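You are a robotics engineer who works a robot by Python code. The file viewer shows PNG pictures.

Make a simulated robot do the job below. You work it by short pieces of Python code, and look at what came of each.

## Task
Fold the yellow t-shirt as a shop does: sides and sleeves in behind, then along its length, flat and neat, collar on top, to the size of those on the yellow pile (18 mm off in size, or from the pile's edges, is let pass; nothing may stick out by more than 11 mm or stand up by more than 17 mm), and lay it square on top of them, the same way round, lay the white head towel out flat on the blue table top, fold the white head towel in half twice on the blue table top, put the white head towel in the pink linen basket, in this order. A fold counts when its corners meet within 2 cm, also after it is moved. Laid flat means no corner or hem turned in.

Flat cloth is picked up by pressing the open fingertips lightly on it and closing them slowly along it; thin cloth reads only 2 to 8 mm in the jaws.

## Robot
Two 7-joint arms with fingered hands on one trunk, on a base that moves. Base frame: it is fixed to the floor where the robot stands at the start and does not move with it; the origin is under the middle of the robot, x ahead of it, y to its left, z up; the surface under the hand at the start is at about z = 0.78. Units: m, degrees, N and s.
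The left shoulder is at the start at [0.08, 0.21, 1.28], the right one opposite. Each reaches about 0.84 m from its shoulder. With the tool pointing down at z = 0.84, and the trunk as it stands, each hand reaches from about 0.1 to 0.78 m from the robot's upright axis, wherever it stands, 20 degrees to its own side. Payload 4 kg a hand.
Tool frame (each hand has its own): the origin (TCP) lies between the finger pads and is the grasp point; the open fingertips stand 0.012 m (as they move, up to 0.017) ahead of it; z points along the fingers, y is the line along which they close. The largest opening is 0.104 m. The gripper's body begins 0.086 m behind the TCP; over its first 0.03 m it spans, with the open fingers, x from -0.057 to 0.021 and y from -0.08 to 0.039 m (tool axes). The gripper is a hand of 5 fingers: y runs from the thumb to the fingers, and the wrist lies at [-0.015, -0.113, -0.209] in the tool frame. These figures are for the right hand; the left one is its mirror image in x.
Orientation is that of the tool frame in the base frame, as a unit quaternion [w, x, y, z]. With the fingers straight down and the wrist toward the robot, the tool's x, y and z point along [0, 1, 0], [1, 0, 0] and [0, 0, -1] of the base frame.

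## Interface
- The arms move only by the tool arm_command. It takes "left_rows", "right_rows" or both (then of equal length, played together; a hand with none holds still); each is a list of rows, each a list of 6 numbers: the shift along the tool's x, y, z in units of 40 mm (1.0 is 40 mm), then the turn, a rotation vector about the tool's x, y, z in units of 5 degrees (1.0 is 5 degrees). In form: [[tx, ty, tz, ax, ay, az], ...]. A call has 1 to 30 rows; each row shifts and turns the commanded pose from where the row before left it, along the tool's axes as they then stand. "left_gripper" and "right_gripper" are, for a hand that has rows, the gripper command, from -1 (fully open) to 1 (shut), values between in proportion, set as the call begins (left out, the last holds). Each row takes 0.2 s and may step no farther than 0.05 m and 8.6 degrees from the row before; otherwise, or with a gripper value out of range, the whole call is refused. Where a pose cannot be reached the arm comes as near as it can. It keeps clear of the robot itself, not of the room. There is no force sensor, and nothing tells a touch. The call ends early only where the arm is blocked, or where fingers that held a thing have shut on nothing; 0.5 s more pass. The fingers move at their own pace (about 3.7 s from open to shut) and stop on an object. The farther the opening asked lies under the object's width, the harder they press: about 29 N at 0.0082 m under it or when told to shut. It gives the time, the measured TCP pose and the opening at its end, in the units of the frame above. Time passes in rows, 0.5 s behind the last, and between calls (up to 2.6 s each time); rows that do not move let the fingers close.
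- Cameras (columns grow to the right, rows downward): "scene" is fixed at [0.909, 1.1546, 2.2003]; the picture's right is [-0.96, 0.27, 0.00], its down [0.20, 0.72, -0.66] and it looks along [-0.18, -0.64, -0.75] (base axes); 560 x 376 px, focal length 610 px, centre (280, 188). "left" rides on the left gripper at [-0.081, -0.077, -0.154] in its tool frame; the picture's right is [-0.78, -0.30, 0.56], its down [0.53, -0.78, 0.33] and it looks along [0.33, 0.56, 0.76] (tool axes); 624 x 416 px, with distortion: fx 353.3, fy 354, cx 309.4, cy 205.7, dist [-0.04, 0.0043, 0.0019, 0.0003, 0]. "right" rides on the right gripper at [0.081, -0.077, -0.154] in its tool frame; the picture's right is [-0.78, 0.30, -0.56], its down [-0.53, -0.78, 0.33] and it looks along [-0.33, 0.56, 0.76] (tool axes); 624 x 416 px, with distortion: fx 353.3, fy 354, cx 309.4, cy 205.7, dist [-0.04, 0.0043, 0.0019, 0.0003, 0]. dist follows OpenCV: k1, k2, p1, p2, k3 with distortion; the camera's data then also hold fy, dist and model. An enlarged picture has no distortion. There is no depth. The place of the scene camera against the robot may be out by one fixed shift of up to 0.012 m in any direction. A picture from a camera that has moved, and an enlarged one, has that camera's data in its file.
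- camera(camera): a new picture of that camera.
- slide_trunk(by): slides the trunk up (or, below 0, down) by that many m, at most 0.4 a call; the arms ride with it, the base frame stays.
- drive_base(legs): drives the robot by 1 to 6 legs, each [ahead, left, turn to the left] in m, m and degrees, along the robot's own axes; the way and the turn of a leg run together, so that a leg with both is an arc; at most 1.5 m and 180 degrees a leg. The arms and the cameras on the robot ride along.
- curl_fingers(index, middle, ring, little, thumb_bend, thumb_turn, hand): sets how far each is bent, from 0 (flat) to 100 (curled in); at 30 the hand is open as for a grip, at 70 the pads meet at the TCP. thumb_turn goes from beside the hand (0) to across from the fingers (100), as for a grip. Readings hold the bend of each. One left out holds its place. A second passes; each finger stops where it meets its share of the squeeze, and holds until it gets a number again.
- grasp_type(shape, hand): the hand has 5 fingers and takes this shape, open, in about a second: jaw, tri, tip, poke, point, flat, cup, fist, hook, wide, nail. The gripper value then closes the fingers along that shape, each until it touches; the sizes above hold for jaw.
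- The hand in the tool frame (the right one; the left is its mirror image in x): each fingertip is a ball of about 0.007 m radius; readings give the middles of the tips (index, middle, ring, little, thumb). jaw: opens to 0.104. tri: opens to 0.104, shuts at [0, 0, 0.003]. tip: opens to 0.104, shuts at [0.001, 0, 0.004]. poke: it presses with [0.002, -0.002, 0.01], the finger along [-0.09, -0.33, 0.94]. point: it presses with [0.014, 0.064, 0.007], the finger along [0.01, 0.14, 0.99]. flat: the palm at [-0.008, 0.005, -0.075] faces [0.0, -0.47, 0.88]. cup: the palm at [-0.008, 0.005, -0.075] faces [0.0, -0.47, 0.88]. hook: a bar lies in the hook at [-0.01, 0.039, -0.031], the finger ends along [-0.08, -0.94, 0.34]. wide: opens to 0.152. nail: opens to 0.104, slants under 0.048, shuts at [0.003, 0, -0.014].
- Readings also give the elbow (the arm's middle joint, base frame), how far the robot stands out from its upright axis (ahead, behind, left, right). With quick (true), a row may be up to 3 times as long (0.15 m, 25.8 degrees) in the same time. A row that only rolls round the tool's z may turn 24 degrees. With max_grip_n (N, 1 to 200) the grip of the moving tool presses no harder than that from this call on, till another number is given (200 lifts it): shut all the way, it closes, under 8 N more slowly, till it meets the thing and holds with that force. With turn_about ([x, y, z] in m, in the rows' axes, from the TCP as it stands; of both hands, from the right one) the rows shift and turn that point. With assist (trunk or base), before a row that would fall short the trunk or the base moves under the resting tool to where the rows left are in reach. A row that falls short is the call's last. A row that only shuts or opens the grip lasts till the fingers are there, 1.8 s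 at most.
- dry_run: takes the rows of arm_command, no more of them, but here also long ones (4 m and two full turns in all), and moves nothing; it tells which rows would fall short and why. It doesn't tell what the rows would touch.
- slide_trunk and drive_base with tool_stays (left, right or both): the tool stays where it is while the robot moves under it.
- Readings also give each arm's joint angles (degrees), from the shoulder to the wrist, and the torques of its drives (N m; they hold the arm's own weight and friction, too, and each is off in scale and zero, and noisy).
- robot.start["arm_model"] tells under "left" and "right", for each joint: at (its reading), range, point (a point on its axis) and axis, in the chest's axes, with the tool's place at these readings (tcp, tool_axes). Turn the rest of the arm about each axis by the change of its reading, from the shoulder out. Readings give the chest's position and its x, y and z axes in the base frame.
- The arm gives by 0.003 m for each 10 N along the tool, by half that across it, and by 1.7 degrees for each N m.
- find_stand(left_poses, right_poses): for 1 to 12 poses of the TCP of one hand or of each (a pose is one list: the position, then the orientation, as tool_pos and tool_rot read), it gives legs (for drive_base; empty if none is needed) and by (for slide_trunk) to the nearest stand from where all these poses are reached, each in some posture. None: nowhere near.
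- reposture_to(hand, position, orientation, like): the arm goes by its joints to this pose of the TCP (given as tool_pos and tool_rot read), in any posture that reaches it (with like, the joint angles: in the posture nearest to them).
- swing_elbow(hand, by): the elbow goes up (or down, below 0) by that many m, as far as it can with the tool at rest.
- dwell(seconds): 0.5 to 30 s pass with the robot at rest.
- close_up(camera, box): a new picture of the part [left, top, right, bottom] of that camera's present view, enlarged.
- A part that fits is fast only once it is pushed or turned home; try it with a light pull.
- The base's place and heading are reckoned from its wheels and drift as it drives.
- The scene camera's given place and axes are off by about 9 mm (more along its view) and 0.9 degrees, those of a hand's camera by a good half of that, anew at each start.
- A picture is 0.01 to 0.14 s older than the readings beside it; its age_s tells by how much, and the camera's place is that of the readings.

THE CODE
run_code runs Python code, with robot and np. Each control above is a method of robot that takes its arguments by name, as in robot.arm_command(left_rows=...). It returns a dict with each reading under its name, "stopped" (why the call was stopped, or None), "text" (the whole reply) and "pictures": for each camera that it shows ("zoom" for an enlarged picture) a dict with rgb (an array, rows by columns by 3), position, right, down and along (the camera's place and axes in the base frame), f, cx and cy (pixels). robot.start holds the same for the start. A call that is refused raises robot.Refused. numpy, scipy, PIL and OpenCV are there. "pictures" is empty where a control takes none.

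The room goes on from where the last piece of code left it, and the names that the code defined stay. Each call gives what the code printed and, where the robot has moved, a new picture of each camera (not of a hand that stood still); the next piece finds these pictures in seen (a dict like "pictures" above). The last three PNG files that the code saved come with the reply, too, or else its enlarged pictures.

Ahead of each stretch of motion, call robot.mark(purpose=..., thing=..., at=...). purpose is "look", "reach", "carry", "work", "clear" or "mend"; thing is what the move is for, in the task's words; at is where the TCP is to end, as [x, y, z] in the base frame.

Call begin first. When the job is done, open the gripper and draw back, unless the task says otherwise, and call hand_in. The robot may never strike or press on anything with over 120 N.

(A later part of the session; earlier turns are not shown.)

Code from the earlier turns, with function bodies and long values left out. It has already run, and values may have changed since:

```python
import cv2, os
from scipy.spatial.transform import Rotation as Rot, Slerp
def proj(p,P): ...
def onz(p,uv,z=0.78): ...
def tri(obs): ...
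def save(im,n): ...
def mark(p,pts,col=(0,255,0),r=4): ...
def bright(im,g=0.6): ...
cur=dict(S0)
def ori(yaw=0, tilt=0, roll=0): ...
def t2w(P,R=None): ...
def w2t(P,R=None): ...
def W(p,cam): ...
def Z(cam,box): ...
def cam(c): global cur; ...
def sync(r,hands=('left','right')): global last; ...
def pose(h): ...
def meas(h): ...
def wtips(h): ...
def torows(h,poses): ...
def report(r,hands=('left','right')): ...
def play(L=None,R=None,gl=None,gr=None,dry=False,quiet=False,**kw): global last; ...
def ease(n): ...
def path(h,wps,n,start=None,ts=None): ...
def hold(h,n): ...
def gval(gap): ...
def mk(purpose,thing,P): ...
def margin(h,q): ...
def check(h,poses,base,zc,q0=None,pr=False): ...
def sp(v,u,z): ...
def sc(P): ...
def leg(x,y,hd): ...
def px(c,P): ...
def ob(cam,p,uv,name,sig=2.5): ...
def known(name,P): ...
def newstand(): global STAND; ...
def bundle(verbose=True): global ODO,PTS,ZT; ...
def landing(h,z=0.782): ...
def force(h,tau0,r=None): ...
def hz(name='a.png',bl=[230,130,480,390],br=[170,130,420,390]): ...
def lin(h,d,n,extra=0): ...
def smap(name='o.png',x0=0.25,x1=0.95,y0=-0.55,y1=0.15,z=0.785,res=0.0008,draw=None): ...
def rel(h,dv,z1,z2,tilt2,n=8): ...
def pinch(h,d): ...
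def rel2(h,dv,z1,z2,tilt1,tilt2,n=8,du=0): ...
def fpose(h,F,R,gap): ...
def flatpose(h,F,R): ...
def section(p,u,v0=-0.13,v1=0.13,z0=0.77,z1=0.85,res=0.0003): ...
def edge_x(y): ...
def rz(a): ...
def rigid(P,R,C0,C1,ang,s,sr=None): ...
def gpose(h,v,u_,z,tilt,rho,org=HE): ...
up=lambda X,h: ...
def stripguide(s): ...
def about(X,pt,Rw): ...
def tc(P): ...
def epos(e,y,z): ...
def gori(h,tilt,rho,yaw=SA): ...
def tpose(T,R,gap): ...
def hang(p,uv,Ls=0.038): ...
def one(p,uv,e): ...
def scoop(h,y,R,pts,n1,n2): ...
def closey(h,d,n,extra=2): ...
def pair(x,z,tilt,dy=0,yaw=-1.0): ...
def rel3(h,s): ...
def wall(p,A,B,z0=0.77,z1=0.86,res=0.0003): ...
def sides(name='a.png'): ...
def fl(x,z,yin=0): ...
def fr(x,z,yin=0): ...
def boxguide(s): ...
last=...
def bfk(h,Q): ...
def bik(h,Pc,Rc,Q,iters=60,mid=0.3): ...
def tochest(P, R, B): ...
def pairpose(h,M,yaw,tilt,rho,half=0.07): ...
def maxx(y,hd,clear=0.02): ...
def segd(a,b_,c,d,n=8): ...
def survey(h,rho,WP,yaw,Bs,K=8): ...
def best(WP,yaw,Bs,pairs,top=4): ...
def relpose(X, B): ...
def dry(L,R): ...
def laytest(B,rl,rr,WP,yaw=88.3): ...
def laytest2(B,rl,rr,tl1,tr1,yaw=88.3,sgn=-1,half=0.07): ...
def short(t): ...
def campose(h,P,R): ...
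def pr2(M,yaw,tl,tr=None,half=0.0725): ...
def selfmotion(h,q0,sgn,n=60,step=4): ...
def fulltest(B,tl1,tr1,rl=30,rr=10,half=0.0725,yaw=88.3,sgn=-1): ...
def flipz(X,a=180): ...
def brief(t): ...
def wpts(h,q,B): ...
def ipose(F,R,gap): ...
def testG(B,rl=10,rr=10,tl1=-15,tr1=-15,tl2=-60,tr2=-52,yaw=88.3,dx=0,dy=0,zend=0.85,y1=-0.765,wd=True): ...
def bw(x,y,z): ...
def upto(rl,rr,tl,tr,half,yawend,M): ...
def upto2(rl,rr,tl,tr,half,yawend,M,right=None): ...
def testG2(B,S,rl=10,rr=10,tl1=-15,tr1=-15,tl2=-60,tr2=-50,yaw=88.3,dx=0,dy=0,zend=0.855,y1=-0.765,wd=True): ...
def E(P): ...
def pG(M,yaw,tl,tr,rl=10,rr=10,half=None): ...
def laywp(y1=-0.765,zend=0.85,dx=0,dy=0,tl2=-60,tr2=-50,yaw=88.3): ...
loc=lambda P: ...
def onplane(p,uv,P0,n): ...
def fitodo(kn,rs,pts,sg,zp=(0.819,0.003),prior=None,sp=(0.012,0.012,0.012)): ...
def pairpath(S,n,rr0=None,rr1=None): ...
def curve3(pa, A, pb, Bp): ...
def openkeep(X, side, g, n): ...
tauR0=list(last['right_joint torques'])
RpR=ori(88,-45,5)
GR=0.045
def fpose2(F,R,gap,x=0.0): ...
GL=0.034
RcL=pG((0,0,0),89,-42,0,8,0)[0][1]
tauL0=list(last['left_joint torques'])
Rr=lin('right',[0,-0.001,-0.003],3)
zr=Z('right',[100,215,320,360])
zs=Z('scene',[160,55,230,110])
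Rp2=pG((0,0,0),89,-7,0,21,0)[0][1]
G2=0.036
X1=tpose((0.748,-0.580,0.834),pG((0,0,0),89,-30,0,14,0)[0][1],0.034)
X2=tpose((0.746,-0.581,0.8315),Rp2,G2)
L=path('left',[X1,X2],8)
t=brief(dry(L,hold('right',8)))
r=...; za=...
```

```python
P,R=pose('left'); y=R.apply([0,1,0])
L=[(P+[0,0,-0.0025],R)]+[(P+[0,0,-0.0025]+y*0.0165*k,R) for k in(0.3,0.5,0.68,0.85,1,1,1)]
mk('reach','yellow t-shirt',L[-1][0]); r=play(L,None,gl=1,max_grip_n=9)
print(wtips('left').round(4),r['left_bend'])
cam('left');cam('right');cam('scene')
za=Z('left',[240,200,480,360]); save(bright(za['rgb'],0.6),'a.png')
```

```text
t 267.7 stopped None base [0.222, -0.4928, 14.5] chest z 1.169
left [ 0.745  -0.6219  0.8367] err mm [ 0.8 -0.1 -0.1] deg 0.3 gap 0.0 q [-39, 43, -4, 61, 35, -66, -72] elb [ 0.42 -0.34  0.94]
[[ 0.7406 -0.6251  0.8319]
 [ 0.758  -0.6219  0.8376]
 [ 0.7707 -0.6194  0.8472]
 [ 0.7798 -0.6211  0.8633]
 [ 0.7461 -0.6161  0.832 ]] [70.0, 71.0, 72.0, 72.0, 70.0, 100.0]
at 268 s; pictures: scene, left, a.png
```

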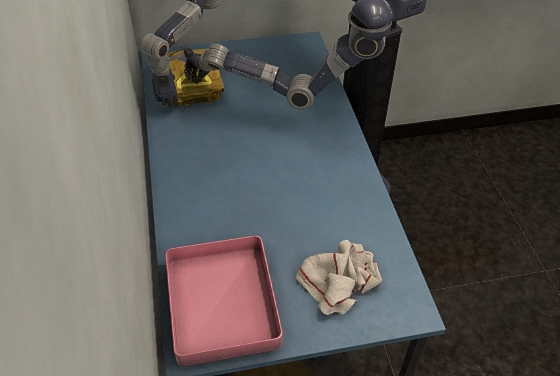

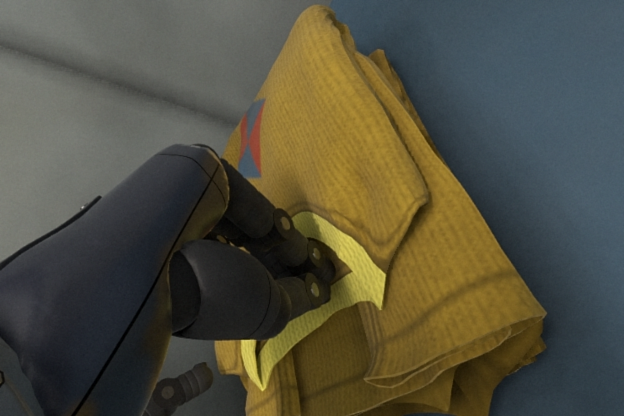

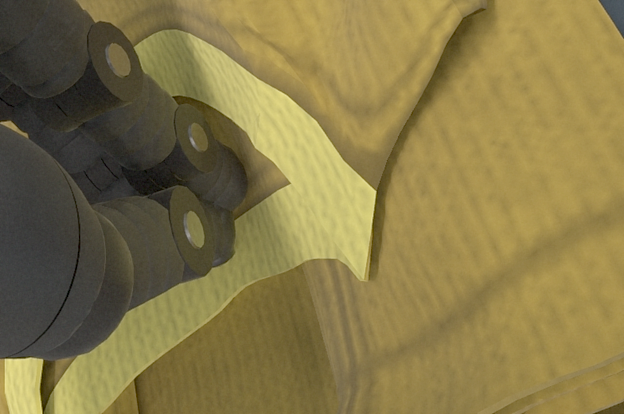

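```python
pl0=W(cur['left'],'left'); s0=Z('scene',[155,40,235,110]); tauL0=list(last['left_joint torques'])
ref0={'tipL':(onz(pl0,(383,308),0.835)),'shoulderL':onz(pl0,(428,203),0.84),'panel':onz(pl0,(364,381),0.83),'hemcorner':onz(pl0,(546,315),0.835),'tipR':onz(pl0,(262,390),0.84)}
print({k:v.round(3) for k,v in ref0.items()})
P,R=pose('left')
L=[(P+[0,0,-0.005],R),(P+[0,0,-0.010],R),(P+[0,0.002,-0.010],R),(P+[0,0.006,-0.010],R),(P+[0,0.010,-0.010],R),(P+[0,0.014,-0.010],R)]
mk('work','yellow t-shirt',L[-1][0]); r=play(L,None)
print(wtips('left').round(4),r['left_bend'],force('left',tauL0).round(1))
pl=cam('left');cam('scene'); s1=Z('scene',[155,40,235,110])
save(mark(cur['left'],[]) if False else np.array(pl['rgb']),'b.png')
im=bright(np.array(cur['left']['rgb']),0.7).copy()
for k,v in ref0.items(): cv2.circle(im,tuple(int(c) for c in proj(pl,v)),4,(255,0,0),1)
save(im,'b.png'); save(np.vstack([bright(s0['rgb'],0.7),bright(s1['rgb'],0.7)]),'a.png')
```

```text
{'tipL': array([ 0.706, -0.585,  0.835]), 'shoulderL': array([ 0.664, -0.605,  0.84 ]), 'panel': array([ 0.734, -0.566,  0.83 ]), 'hemcorner': array([ 0.652, -0.555,  0.835]), 'tipR': array([ 0.807, -0.585,  0.84 ])}
t 269.6 stopped None base [0.222, -0.4928, 14.5] chest z 1.169
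left [ 0.7442 -0.6075  0.827 ] err mm [0.  0.3 0.2] deg 0.3 gap 0.0 q [-38, 41, -4, 62, 36, -66, -74] elb [ 0.41 -0.34  0.93]
[[ 0.7384 -0.6094  0.822 ]
 [ 0.756  -0.6067  0.8273]
 [ 0.7699 -0.605   0.8375]
 [ 0.779  -0.6067  0.8536]
 [ 0.7466 -0.6018  0.824 ]] [70.0, 72.0, 72.0, 72.0, 70.0, 100.0] [ 0.4 -0.4  0.7]
at 270 s; pictures: scene, left, b.png, a.png
```

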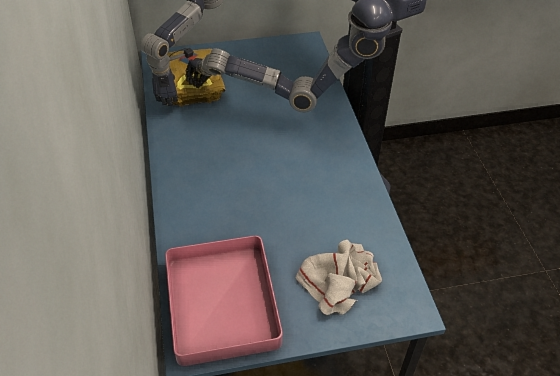

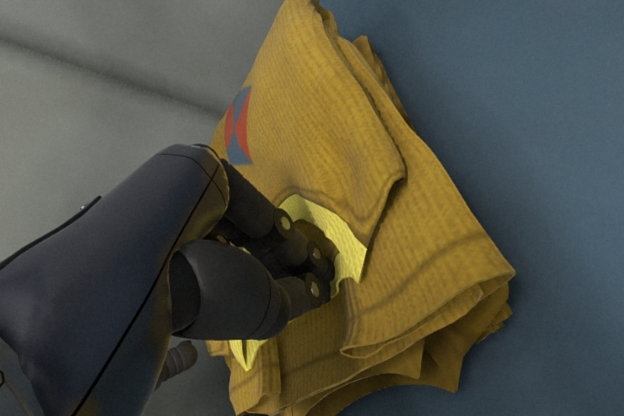

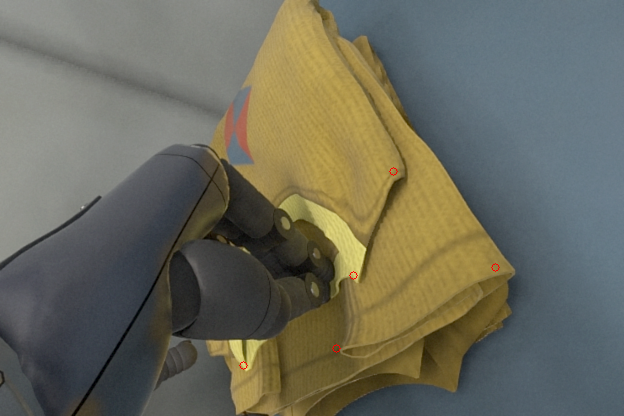

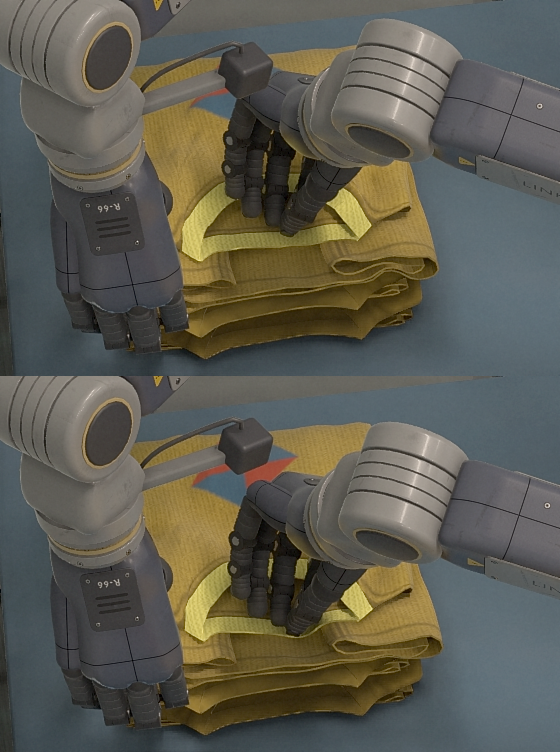

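```python
P,R=pose('left')
L=[(P+[0,-0.005,0],R),(P+[0,-0.010,0],R),(P+[0,-0.014,0],R),(P+[0,-0.014,0.005],R)]
mk('mend','yellow t-shirt',L[-1][0]); play(L,None,quiet=True)
Rp3=pG((0,0,0),89,-46,0,16,0)[0][1]; G3=0.034
T0=np.array([0.7466,-0.616,0.8295]); T1=np.array([0.757,-0.619,0.8295]); L=[]
for i,s in enumerate(ease(8)):
    Ri=Slerp([0,1],Rot.concatenate([R,Rp3]))(min(s,1)); g=min(G3,0.0056*(i+1.3))
    L.append(tpose(T0+(T1-T0)*s+[0,0,0.004*np.sin(np.pi*s)],Ri,g))
t=brief(dry(L,hold('right',8))); print(t)
mk('reach','yellow t-shirt',L[-1][0]); r=play(L,None,gl=gval(G3))
print(wtips('left').round(4),r['left_bend'])
cam('left');cam('right');cam('scene')
za=Z('left',[240,200,480,360]); save(bright(za['rgb'],0.6),'a.png')
```

```text
OK
t 273.3 stopped None base [0.222, -0.4928, 14.5] chest z 1.169
left [ 0.7567 -0.6338  0.8488] err mm [ 0.8 -0.3  0. ] deg 0.4 gap 0.0326 q [-37, 40, 13, 44, 79, -64, -107] elb [ 0.41 -0.34  0.93]
[[ 0.7524 -0.6539  0.8623]
 [ 0.7676 -0.651   0.8649]
 [ 0.7836 -0.6454  0.8718]
 [ 0.7946 -0.6351  0.8838]
 [ 0.7574 -0.6183  0.8285]] [57.0, 57.0, 57.0, 57.0, 58.0, 100.0]
at 273 s; pictures: scene, left, a.png
```

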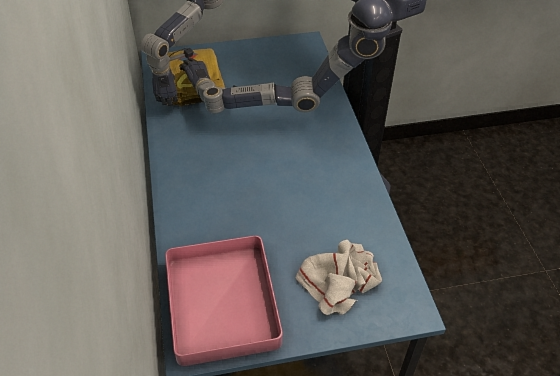

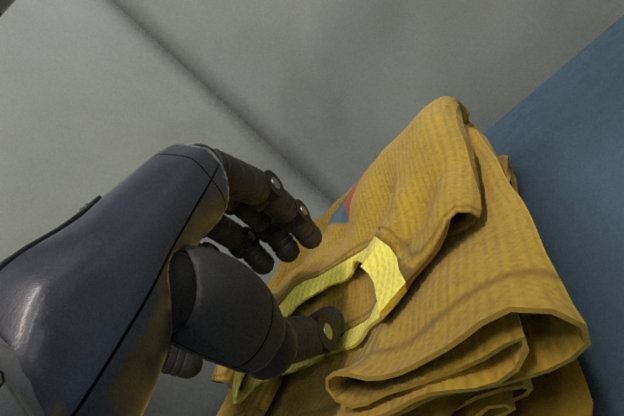

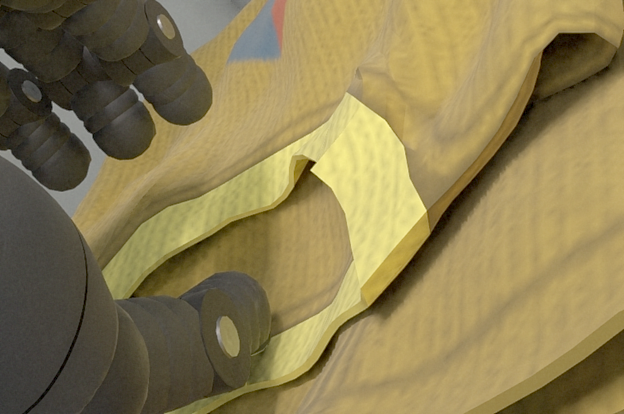

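```python
for uv in[(130,292),(150,270),(200,243),(260,212),(300,160)]:
    print(uv,[onplane(za,uv,np.array([0,y,0]),np.array([0,1,0])).round(4).tolist() for y in(-0.63,-0.64,-0.65)])
zr=Z('right',[60,230,320,402]); save(bright(zr['rgb'],0.6),'a.png')
zs=Z('scene',[160,50,230,110]); save(bright(zs['rgb'],0.65),'b.png'); print(za['position'])
```

```text
(130, 292) [[0.7831, -0.63, 0.842], [0.7934, -0.64, 0.8391], [0.8037, -0.65, 0.8362]]
(150, 270) [[0.7742, -0.63, 0.8429], [0.7839, -0.64, 0.8401], [0.7936, -0.65, 0.8373]]
(200, 243) [[0.7592, -0.63, 0.8406], [0.7679, -0.64, 0.8377], [0.7765, -0.65, 0.8347]]
(260, 212) [[0.743, -0.63, 0.8379], [0.7505, -0.64, 0.8348], [0.7579, -0.65, 0.8316]]
(300, 160) [[0.7277, -0.63, 0.841], [0.7341, -0.64, 0.8381], [0.7405, -0.65, 0.8351]]
[ 0.63649111 -0.4876388   0.88269141]
at 273 s; pictures: a.png, b.png
```

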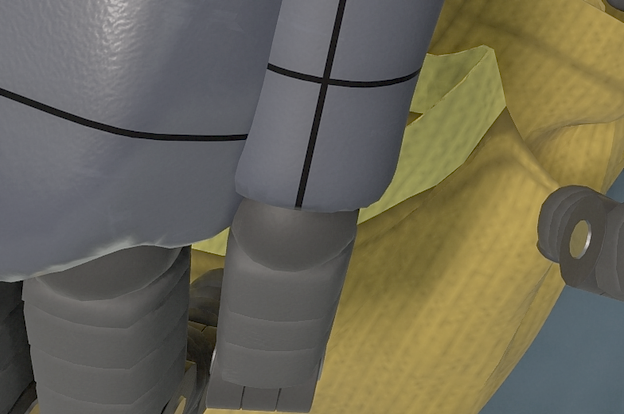

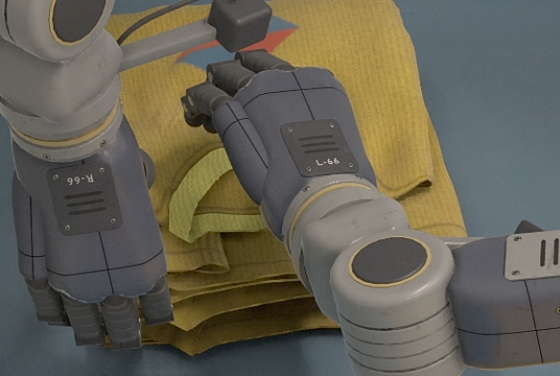

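```python
L=path('left',[tpose((0.771,-0.622,0.830),Rp3,G3),tpose((0.776,-0.636,0.8285),Rp3,G3),tpose((0.778,-0.653,0.830),Rp3,G3)],7)
t=brief(dry(L,hold('right',7))); print(t)
if t=='OK':
    mk('reach','yellow t-shirt',L[-1][0]); r=play(L,None)
    print(wtips('left').round(4),r['left_bend'])
    cam('left');cam('right');cam('scene')
    za=Z('left',[240,200,480,360]); save(bright(za['rgb'],0.6),'a.png')
```

```text
OK
t 275.2 stopped None base [0.222, -0.4928, 14.5] chest z 1.169
left [ 0.7773 -0.6679  0.8496] err mm [ 0.4 -0.4  0.3] deg 0.4 gap 0.0328 q [-38, 48, 14, 31, 80, -61, -112] elb [ 0.44 -0.36  0.95]
[[ 0.773  -0.688   0.8631]
 [ 0.7882 -0.6852  0.8657]
 [ 0.8042 -0.6796  0.8726]
 [ 0.8152 -0.6693  0.8847]
 [ 0.778  -0.6523  0.8294]] [57.0, 57.0, 57.0, 57.0, 58.0, 100.0]
at 275 s; pictures: scene, left, a.png
```

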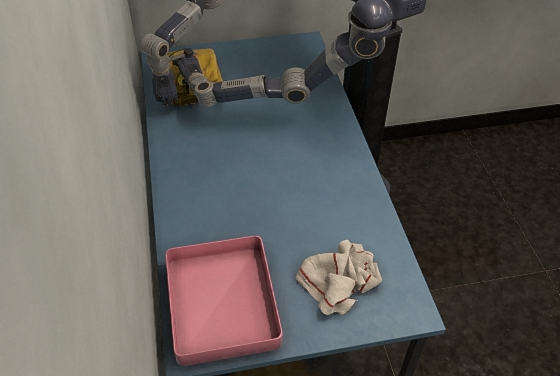

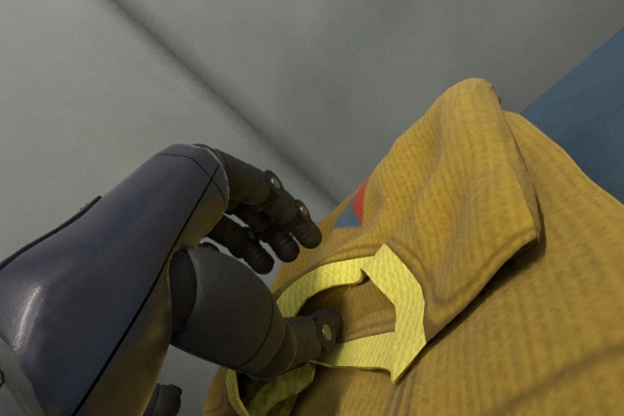

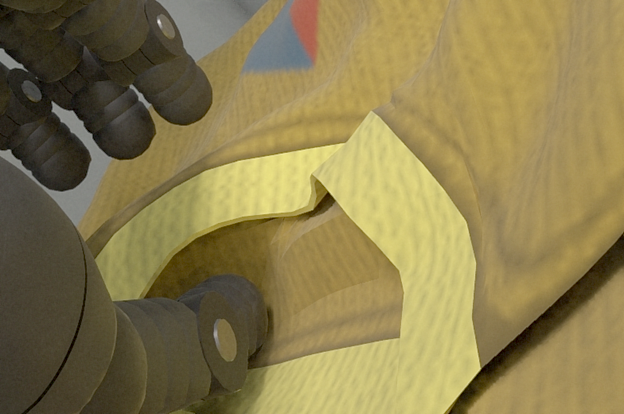

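```python
pl=W(cur['left'],'left')
print('tipL',onz(pl,(394,383),0.835).round(3),'shoulderL',onz(pl,(540,238),0.845).round(3),'band',onz(za,(250,368),0.826).round(3),onz(za,(400,340),0.83).round(3))
for uv in[(150,288),(170,258),(200,237),(260,217),(310,205)]:
    print(uv,[onplane(za,uv,np.array([0,y,0]),np.array([0,1,0])).round(4).tolist() for y in(-0.64,-0.65,-0.66,-0.67)])
zr=Z('right',[60,230,320,402]); save(bright(zr['rgb'],0.6),'a.png')
zs=Z('scene',[160,45,230,110]); save(bright(zs['rgb'],0.65),'b.png'); print(za['position'])
```

```text
tipL [ 0.717 -0.585  0.835] shoulderL [ 0.669 -0.589  0.845] band [ 0.77  -0.637  0.826] [ 0.726 -0.613  0.83 ]
(150, 288) [[0.7748, -0.64, 0.8478], [0.7847, -0.65, 0.8448], [0.7947, -0.66, 0.8417], [0.8047, -0.67, 0.8387]]
(170, 258) [[0.7662, -0.64, 0.8497], [0.7754, -0.65, 0.8469], [0.7847, -0.66, 0.844], [0.7939, -0.67, 0.8411]]
(200, 237) [[0.7581, -0.64, 0.8493], [0.7666, -0.65, 0.8464], [0.7751, -0.66, 0.8435], [0.7837, -0.67, 0.8405]]
(260, 217) [[0.7463, -0.64, 0.8455], [0.7539, -0.65, 0.8423], [0.7614, -0.66, 0.8391], [0.7689, -0.67, 0.8358]]
(310, 205) [[0.7378, -0.64, 0.842], [0.7447, -0.65, 0.8385], [0.7515, -0.66, 0.835], [0.7583, -0.67, 0.8314]]
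[ 0.65709991 -0.52184164  0.88369171]
at 275 s; pictures: a.png, b.png
```

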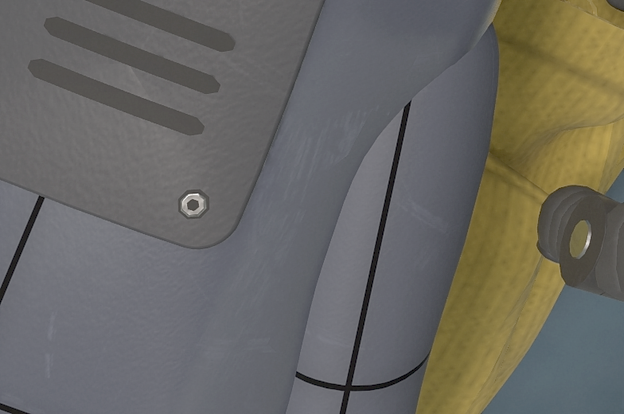

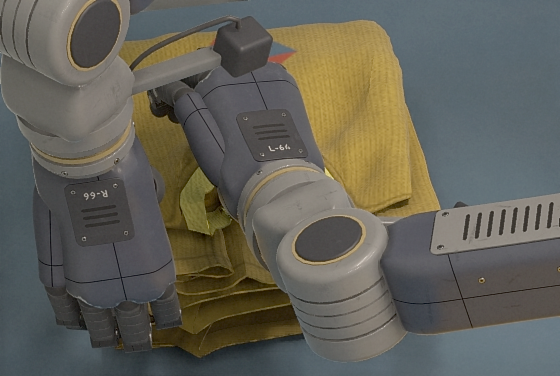

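```python
L=path('left',[tpose((0.778,-0.656,0.8345),Rp3,G3),tpose((0.778,-0.662,0.8375),Rp3,G3)],3)
mk('reach','yellow t-shirt',L[-1][0]); play(L,None,quiet=True)
L=closey('left',0.0165,7,1); r=play(L,None,gl=1,max_grip_n=9)
print(wtips('left').round(4),r['left_bend'])
cam('left');cam('right');cam('scene')
za=Z('left',[240,200,480,360]); save(bright(za['rgb'],0.6),'a.png')
zs=Z('scene',[160,45,230,110]); save(bright(zs['rgb'],0.65),'b.png')
```

```text
t 279.0 stopped None base [0.222, -0.4928, 14.5] chest z 1.169
left [ 0.7774 -0.665   0.8454] err mm [0.3 0.1 0.5] deg 0.4 gap 0.0 q [-38, 48, 14, 30, 80, -61, -113] elb [ 0.44 -0.36  0.95]
[[ 0.7725 -0.674   0.8439]
 [ 0.7891 -0.6704  0.8479]
 [ 0.8048 -0.6601  0.8502]
 [ 0.8154 -0.6486  0.8626]
 [ 0.7789 -0.6609  0.8337]] [67.0, 70.0, 72.0, 72.0, 70.0, 100.0]
at 279 s; pictures: scene, left, a.png, b.png
```

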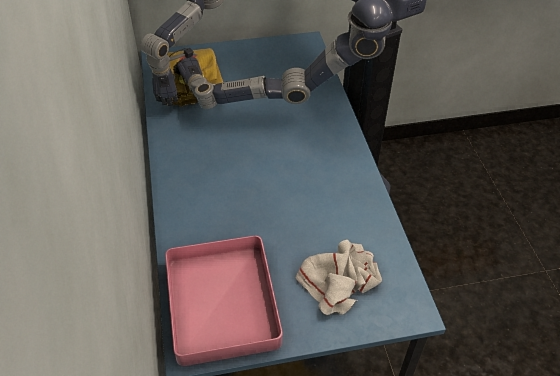

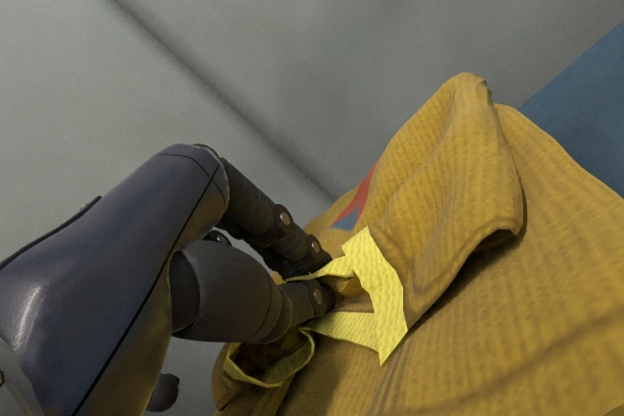

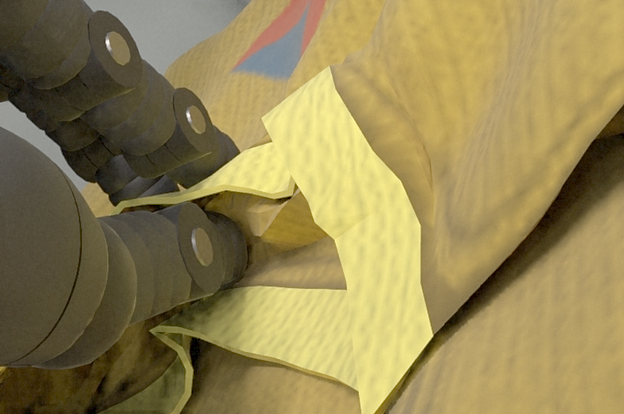

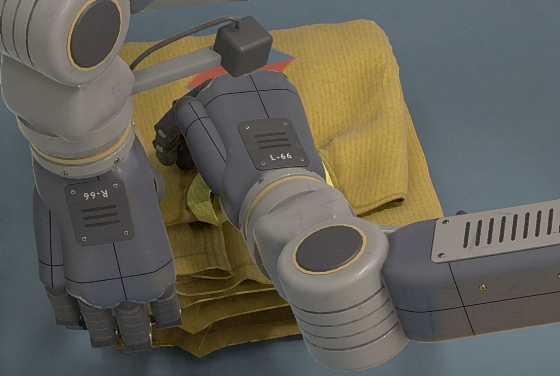

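```python
P,R=pose('left')
L=path('left',[(P+[-0.002,0.012,-0.001],R),(P+[-0.004,0.026,0.001],R)],7)
mk('work','yellow t-shirt',L[-1][0]); r=play(L,None)
print(wtips('left').round(4),r['left_bend'])
cam('left');cam('right');cam('scene')
za=Z('left',[220,170,590,416]); save(bright(za['rgb'],0.6),'a.png')
zs=Z('scene',[160,45,230,110]); save(bright(zs['rgb'],0.65),'b.png')
```

```text
t 280.9 stopped None base [0.222, -0.4928, 14.5] chest z 1.169
left [ 0.7733 -0.6393  0.8459] err mm [ 0.2 -0.2  0. ] deg 0.4 gap 0.0 q [-36, 45, 14, 36, 79, -64, -110] elb [ 0.43 -0.34  0.94]
[[ 0.7684 -0.6483  0.8444]
 [ 0.785  -0.6447  0.8484]
 [ 0.8007 -0.6344  0.8507]
 [ 0.8113 -0.6229  0.8631]
 [ 0.7748 -0.6352  0.8342]] [67.0, 70.0, 72.0, 72.0, 70.0, 100.0]
at 281 s; pictures: scene, left, a.png, b.png
```

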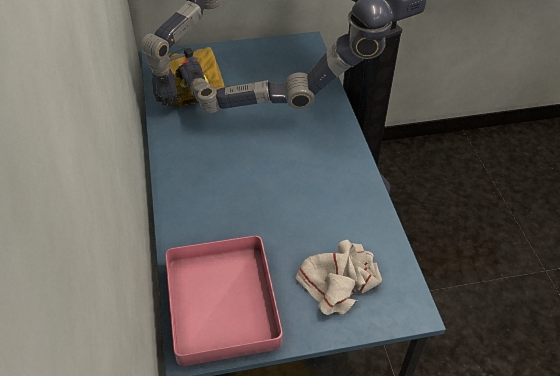

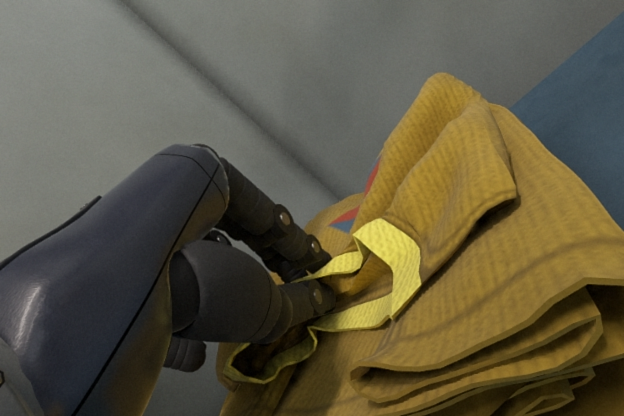

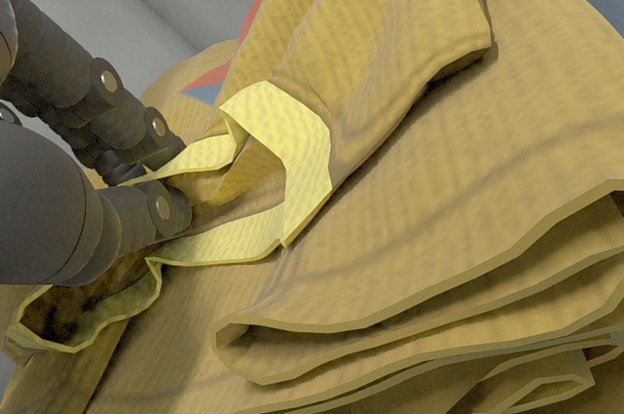

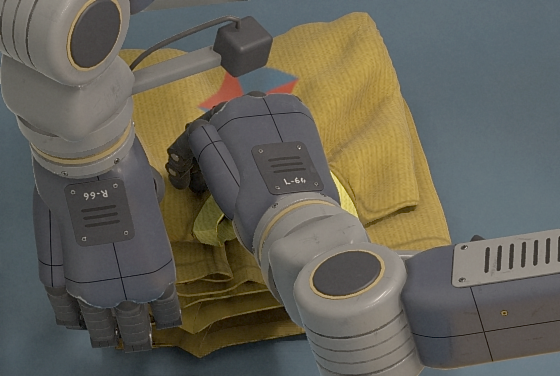

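```python
P,R=pose('left')
L=path('left',[(P+[-0.002,-0.008,0.014],R),(P+[-0.004,-0.018,0.042],R)],7)
Rr=path('right',[fpose2((0.845,-0.560,0.835),RpR,GR,-0.003),fpose2((0.846,-0.556,0.846),RpR,GR,-0.003)],7)
t=brief(dry(L,Rr)); print(t)
if t=='OK':
    mk('mend','yellow t-shirt',L[-1][0]); r=play(L,Rr)
    print(wtips('left').round(4),r['left_bend'])
    cam('left');cam('right');cam('scene')
    za=Z('left',[220,170,590,416]); save(bright(za['rgb'],0.6),'a.png')
    zs=Z('scene',[155,40,235,110]); save(bright(zs['rgb'],0.65),'b.png')
    zr=Z('right',[170,170,420,416]); save(bright(zr['rgb'],0.6),'c.png')
```

```text
OK
t 282.9 stopped None base [0.222, -0.4928, 14.5] chest z 1.169
left [ 0.7691 -0.6568  0.8889] err mm [0.  0.3 1. ] deg 0.4 gap 0.0 q [-38, 44, 12, 44, 76, -62, -101] elb [ 0.42 -0.35  0.94]
right [ 0.843  -0.5731  0.8705] err mm [ 0.1 -0.8 -0.8] deg 0.2 gap 0.0419 q [19, 83, -93, 44, -96, 91, 136] elb [ 0.65 -0.71  1.14]
[[ 0.7642 -0.6658  0.8874]
 [ 0.7808 -0.6622  0.8914]
 [ 0.7963 -0.6516  0.894 ]
 [ 0.8071 -0.6404  0.9061]
 [ 0.7706 -0.6527  0.8772]] [67.0, 70.0, 72.0, 72.0, 70.0, 100.0]
at 283 s; pictures: scene, right, left, a.png, b.png, c.png
```

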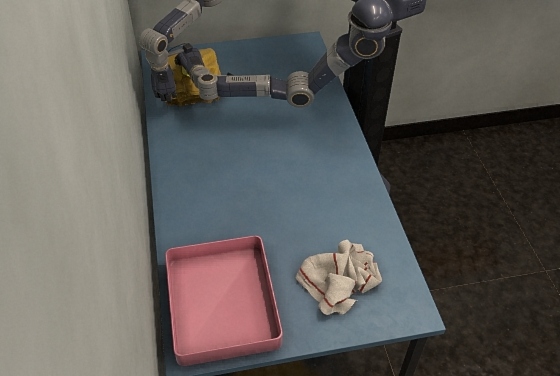

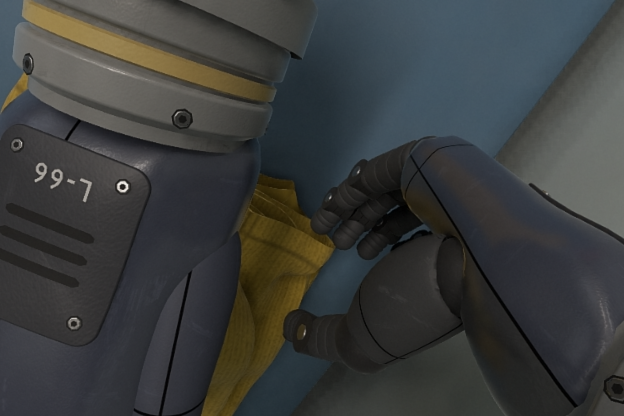

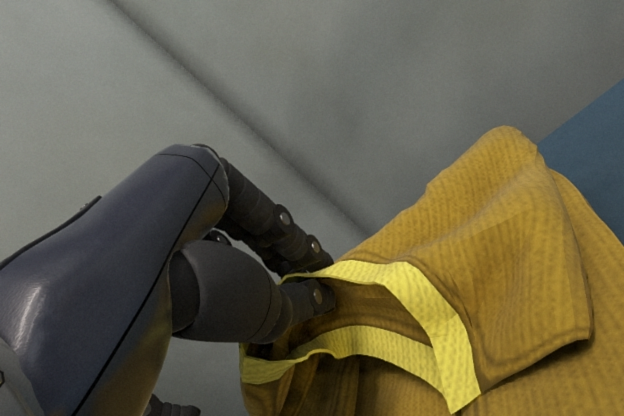

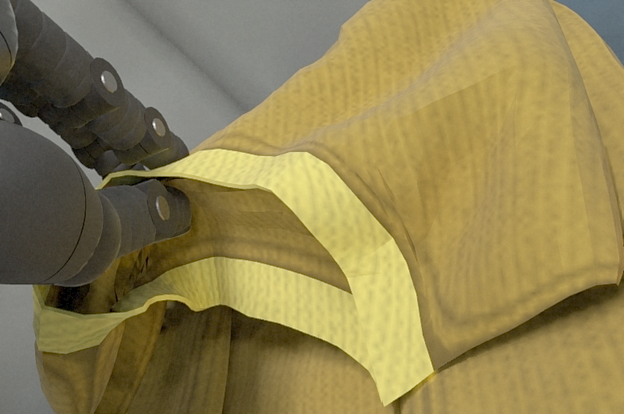

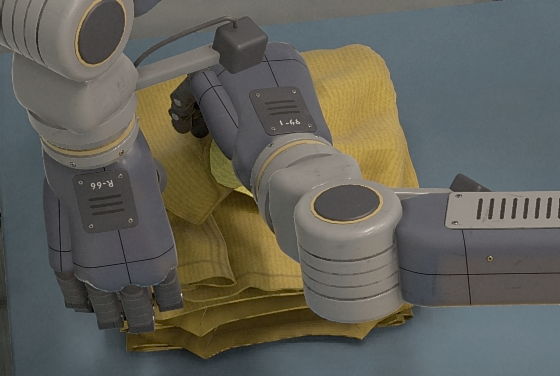

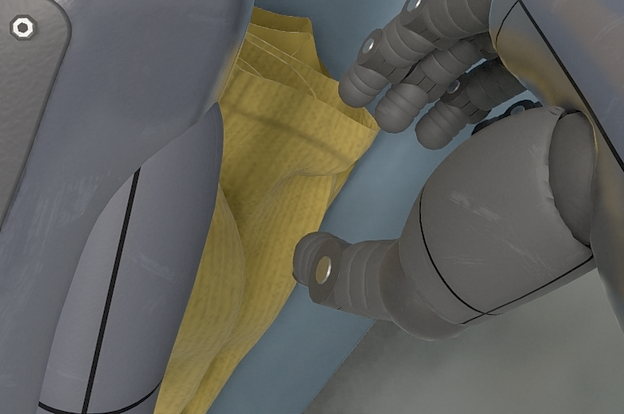

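```python
zs=Z('scene',[168,55,212,92]); save(bright(zs['rgb'],0.6),'a.png')
za=Z('left',[215,310,375,416]); save(bright(za['rgb'],0.5),'b.png')
zr=Z('right',[195,230,330,400]); save(bright(zr['rgb'],0.55),'c.png')
print(za['position'],zr['position'])
```

```text
[ 0.64859677 -0.51064245  0.92259145] [ 0.77500547 -0.51235557  1.03982993]
at 283 s; pictures: a.png, b.png, c.png
```

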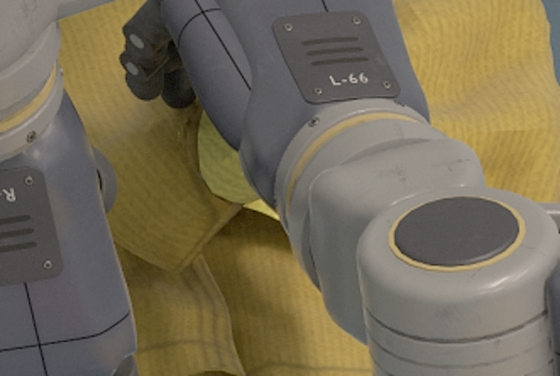

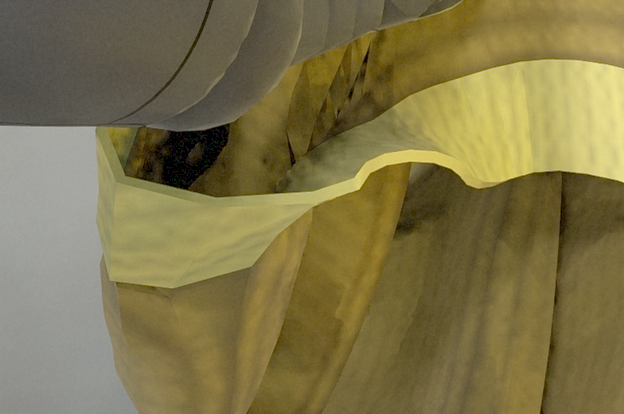

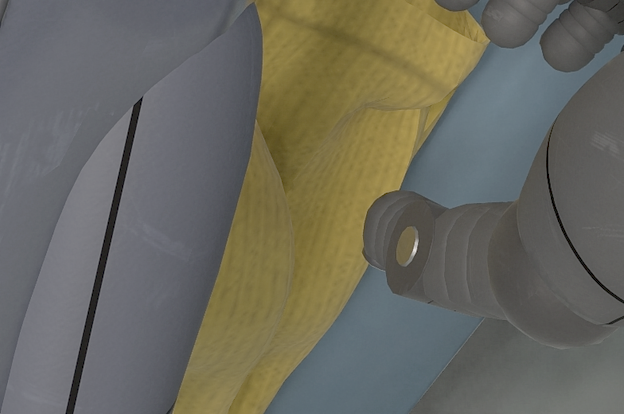

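```python
L=path('left',[tpose((0.763,-0.647,0.853),Rp3,0.002),tpose((0.764,-0.643,0.8345),Rp3,0.002)],6)
mk('mend','yellow t-shirt',L[-1][0]); play(L,None,quiet=True)
L2=openkeep(L[-1],-1,0.030,5)
L3=path('left',[tpose((0.764,-0.635,0.831),Rp3,0.03),tpose((0.763,-0.603,0.8305),Rp3,0.03)],7,start=L2[-1])
L4=path('left',[tpose((0.760,-0.598,0.846),Rp3,0.03),tpose((0.715,-0.555,0.868),Rp3,0.03)],6,start=L3[-1])
t=brief(dry(L2+L3+L4,hold('right',18))); print(t)
mk('clear','yellow t-shirt',L4[-1][0]); r=play(L2+L3+L4,None,gl=gval(0.03))
cam('left');cam('right');cam('scene')
za=Z('left',[220,170,590,416]); save(bright(za['rgb'],0.6),'a.png')
zs=Z('scene',[155,40,235,110]); save(bright(zs['rgb'],0.65),'b.png')
zr=Z('right',[30,170,400,416]); save(bright(zr['rgb'],0.6),'c.png')
```

```text
OK
t 289.2 stopped None base [0.222, -0.4928, 14.5] chest z 1.169
left [ 0.714  -0.5675  0.8865] err mm [0.1 0.7 0.7] deg 0.4 gap 0.029 q [-33, 28, 13, 68, 76, -73, -93] elb [ 0.36 -0.31  0.9 ]
at 289 s; pictures: scene, left, a.png, b.png, c.png
```

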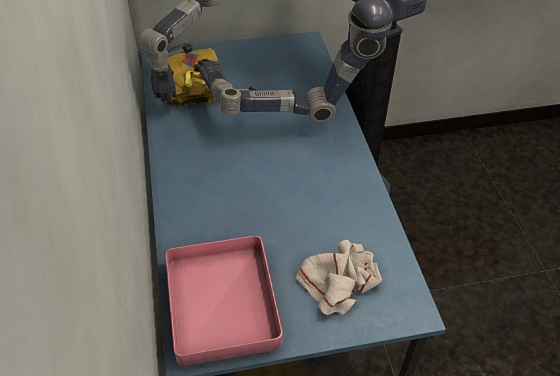

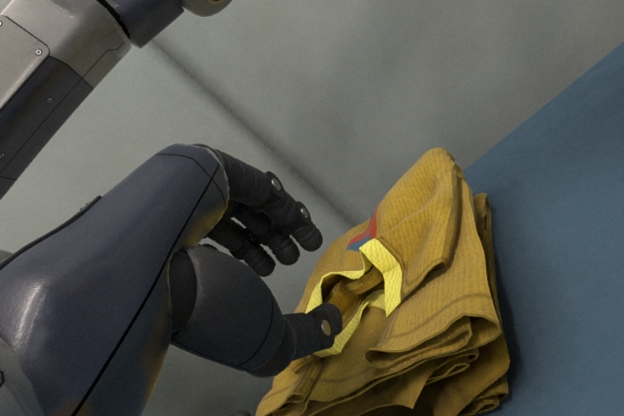

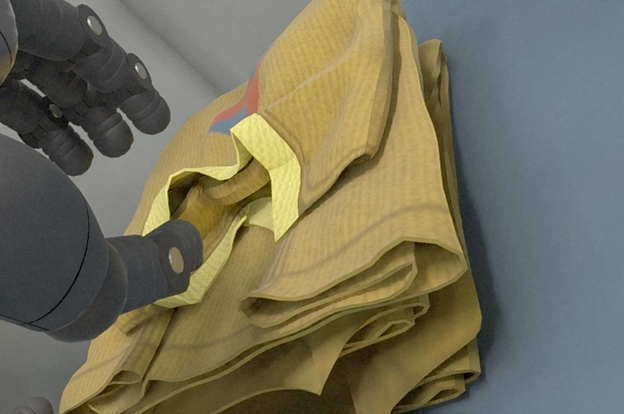

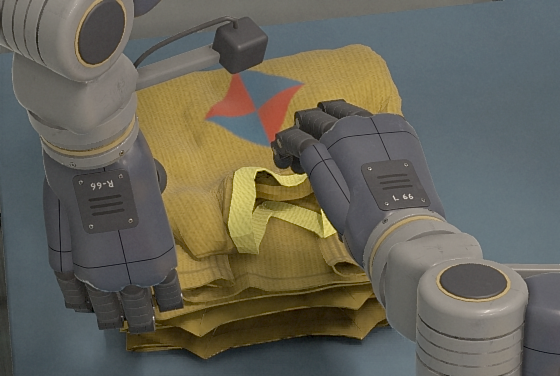

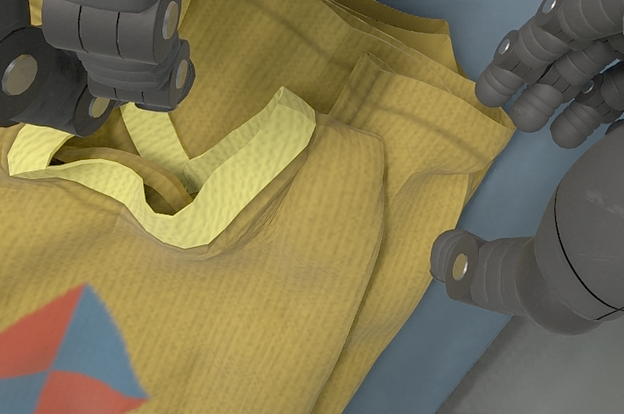

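```python
zs=Z('scene',[170,65,222,100]); zr=Z('right',[170,205,305,295]); zl=Z('left',[350,225,485,330])
save(bright(zs['rgb'],0.6),'a.png'); save(bright(zr['rgb'],0.6),'b.png'); save(bright(zl['rgb'],0.6),'c.png'); print(zl['position'],zr['position'])
```

```text
[ 0.59357735 -0.42135461  0.92059201] [ 0.77500557 -0.51215492  1.03973039]
at 289 s; pictures: a.png, b.png, c.png
```

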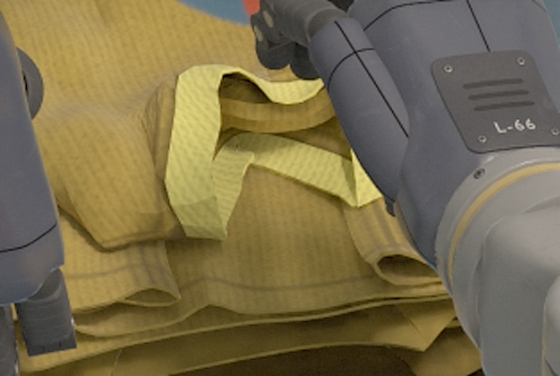

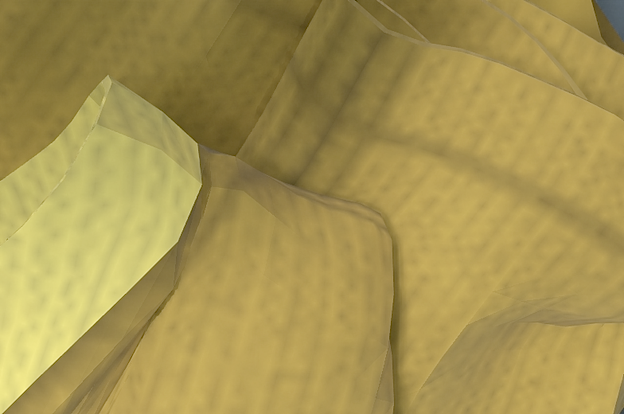

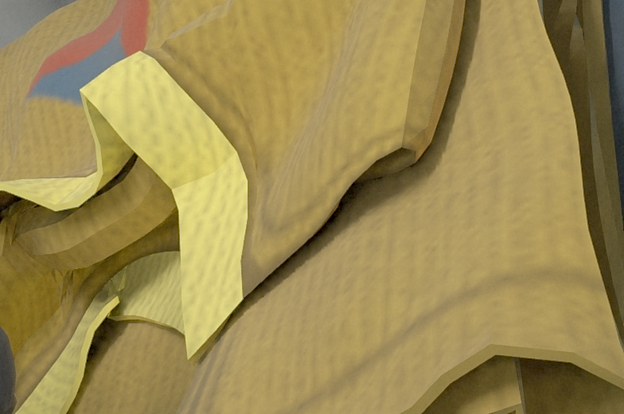

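```python
pr_=W(cur['right'],'right'); pl=W(cur['left'],'left')
for nm,o in [('tip R',[(zs,(226,239)),(zr,(108,76))]),('band base R',[(zs,(184,238)),(zr,(199,145))]),('corner R',[(zs,(101,249)),(zr,(385,222))]),('panel R',[(zs,(180,298)),(zr,(335,-10))]),('V',[(zs,(252,163)),(zl,(112,316))]),('tip L',[(zs,(383,198)),(zl,(188,360))]),('band L inner',[(zs,(357,207)),(zl,(184,335))]),('front kink',[(zs,(222,68)),(pr_,(132,298))]),('panel L',[(zs,(375,268)),(pl,(364,357))])]:
    X,e=tri(o); print(nm,X.round(4),np.round(e,4))
for uv in[(243,298),(352,185),(403,150),(417,160),(420,60)]: print(uv,[onz(zl,uv,z)[:2].round(3).tolist() for z in(0.832,0.84,0.848)])
for uv in[(385,222),(392,400),(300,300),(250,380)]: print('R',uv,[onz(zr,uv,z)[:2].round(3).tolist() for z in(0.835,0.845,0.855)])
for uv in[(500,319),(465,285),(440,180)]: print('hemL',uv,[onz(pl,uv,z)[:2].round(3).tolist() for z in(0.825,0.835,0.845)])
```

```text
tip R [ 0.7718 -0.5921  0.8354] [0.0019 0.0019]
band base R [ 0.7857 -0.5939  0.8374] [0.0023 0.0023]
corner R [ 0.8123 -0.5907  0.8407] [0.0013 0.0013]
panel R [ 0.7913 -0.568   0.8335] [0.0021 0.0021]
V [ 0.7547 -0.6392  0.8259] [0.0019 0.0019]
tip L [ 0.717  -0.5952  0.8347] [0.004 0.004]
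band L inner [ 0.7241 -0.6059  0.829 ] [0.0001 0.0001]
front kink [ 0.7639 -0.6229  0.8811] [0.0023 0.0023]
panel L [ 0.725  -0.5621  0.8363] [0.0009 0.0009]
(243, 298) [[0.707, -0.599], [0.696, -0.583], [0.686, -0.567]]
(352, 185) [[0.685, -0.61], [0.677, -0.593], [0.669, -0.576]]
(403, 150) [[0.675, -0.611], [0.668, -0.593], [0.66, -0.576]]
(417, 160) [[0.673, -0.605], [0.665, -0.589], [0.658, -0.572]]
(420, 60) [[0.672, -0.634], [0.665, -0.615], [0.658, -0.596]]
R (385, 222) [[0.815, -0.594], [0.813, -0.59], [0.811, -0.586]]
R (392, 400) [[0.829, -0.617], [0.826, -0.612], [0.824, -0.606]]
R (300, 300) [[0.81, -0.609], [0.809, -0.604], [0.807, -0.6]]
R (250, 380) [[0.81, -0.623], [0.808, -0.618], [0.807, -0.612]]
hemL (500, 319) [[0.65, -0.552], [0.644, -0.538], [0.638, -0.524]]
hemL (465, 285) [[0.665, -0.589], [0.658, -0.571], [0.65, -0.554]]
hemL (440, 180) [[0.684, -0.785], [0.674, -0.747], [0.665, -0.709]]
at 289 s; pictures: none, as the robot has not moved
```

```python
RsR=ori(88,0,2); GsR=0.05
RsL=pG((0,0,0),89,-46,0,12,0)[0][1]; GsL=0.04
Rr=path('right',[tpose((0.825,-0.603,0.875),ori(88,-22,3),GsR),tpose((0.806,-0.603,0.862),RsR,GsR)],9)
Rr+=path('right',[tpose((0.806,-0.603,0.8385),RsR,GsR)],4,start=Rr[-1])
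L=path('left',[tpose((0.692,-0.600,0.864),RsL,GsL),tpose((0.688,-0.612,0.856),RsL,GsL)],9)
L+=path('left',[tpose((0.688,-0.613,0.834),RsL,GsL)],4,start=L[-1])
t=brief(dry(L,Rr)); print(t)
if t=='OK':
    mk('mend','yellow t-shirt',Rr[-1][0]); r=play(L,Rr,gl=gval(GsL),gr=gval(GsR))
    print(wtips('left').round(4),wtips('right').round(4))
    cam('left');cam('right');cam('scene')
    zs=Z('scene',[155,40,235,110]); save(bright(zs['rgb'],0.65),'b.png')
```

```text
OK
t 292.7 stopped None base [0.222, -0.4928, 14.5] chest z 1.17
left [ 0.687  -0.6301  0.856 ] err mm [-0.1 -0.4  0.5] deg 0.4 gap 0.0389 q [-40, 28, 11, 63, 78, -66, -95] elb [ 0.36 -0.32  0.9 ]
right [ 0.8079 -0.5716  0.8411] err mm [ 0.7 -0.6 -0.4] deg 0.3 gap 0.0488 q [51, 65, -78, 69, -85, 73, 118] elb [ 0.56 -0.85  1.04]
[[ 0.6815 -0.6527  0.8714]
 [ 0.6983 -0.6497  0.8747]
 [ 0.713  -0.6446  0.8795]
 [ 0.726  -0.6363  0.8913]
 [ 0.6877 -0.6129  0.8339]] [[ 0.8027 -0.5393  0.837 ]
 [ 0.8205 -0.5398  0.8361]
 [ 0.8363 -0.5397  0.8402]
 [ 0.8517 -0.5376  0.8516]
 [ 0.8074 -0.605   0.8383]]
at 293 s; pictures: scene, right, left, b.png
```

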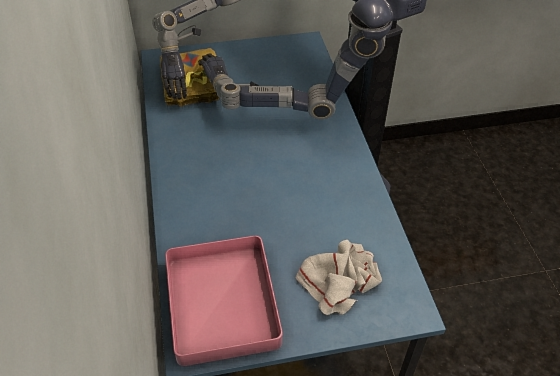

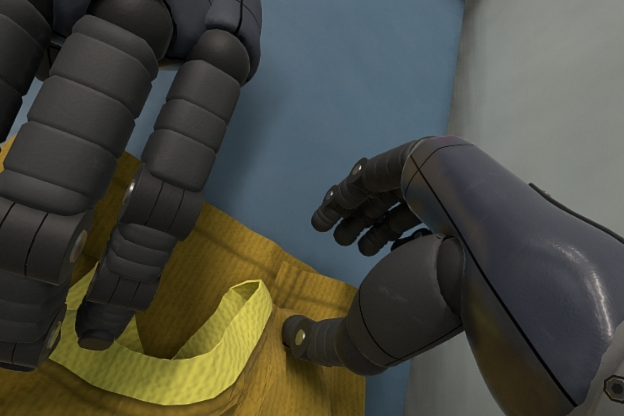

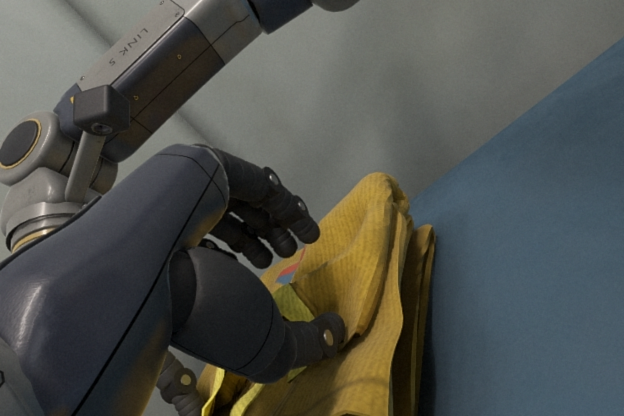

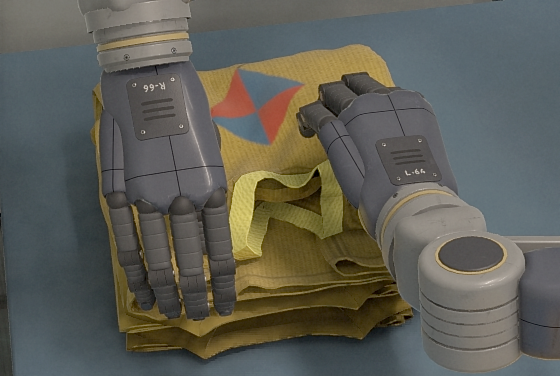

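```python
Rr=path('right',[tpose((0.808,-0.603,0.835),RsR,GsR),tpose((0.831,-0.600,0.835),RsR,GsR)],8)
L=lin('left',[0,0,-0.002],3)
mk('mend','yellow t-shirt',Rr[-1][0]); r=play(L,Rr)
cam('left');cam('right');cam('scene')
zs=Z('scene',[155,40,235,110]); save(bright(zs['rgb'],0.65),'b.png')
zr=Z('right',[120,220,400,416]); save(bright(zr['rgb'],0.6),'a.png')
```

```text
t 294.8 stopped None base [0.222, -0.4928, 14.5] chest z 1.17
left [ 0.6876 -0.6304  0.854 ] err mm [ 0.5 -0.7  0.5] deg 0.4 gap 0.0403 q [-40, 28, 11, 62, 78, -66, -96] elb [ 0.36 -0.32  0.9 ]
right [ 0.8327 -0.5681  0.8383] err mm [ 0.5 -0.1  0.3] deg 0.2 gap 0.0491 q [46, 66, -77, 61, -83, 74, 114] elb [ 0.58 -0.83  1.04]
at 295 s; pictures: scene, right, b.png, a.png
```

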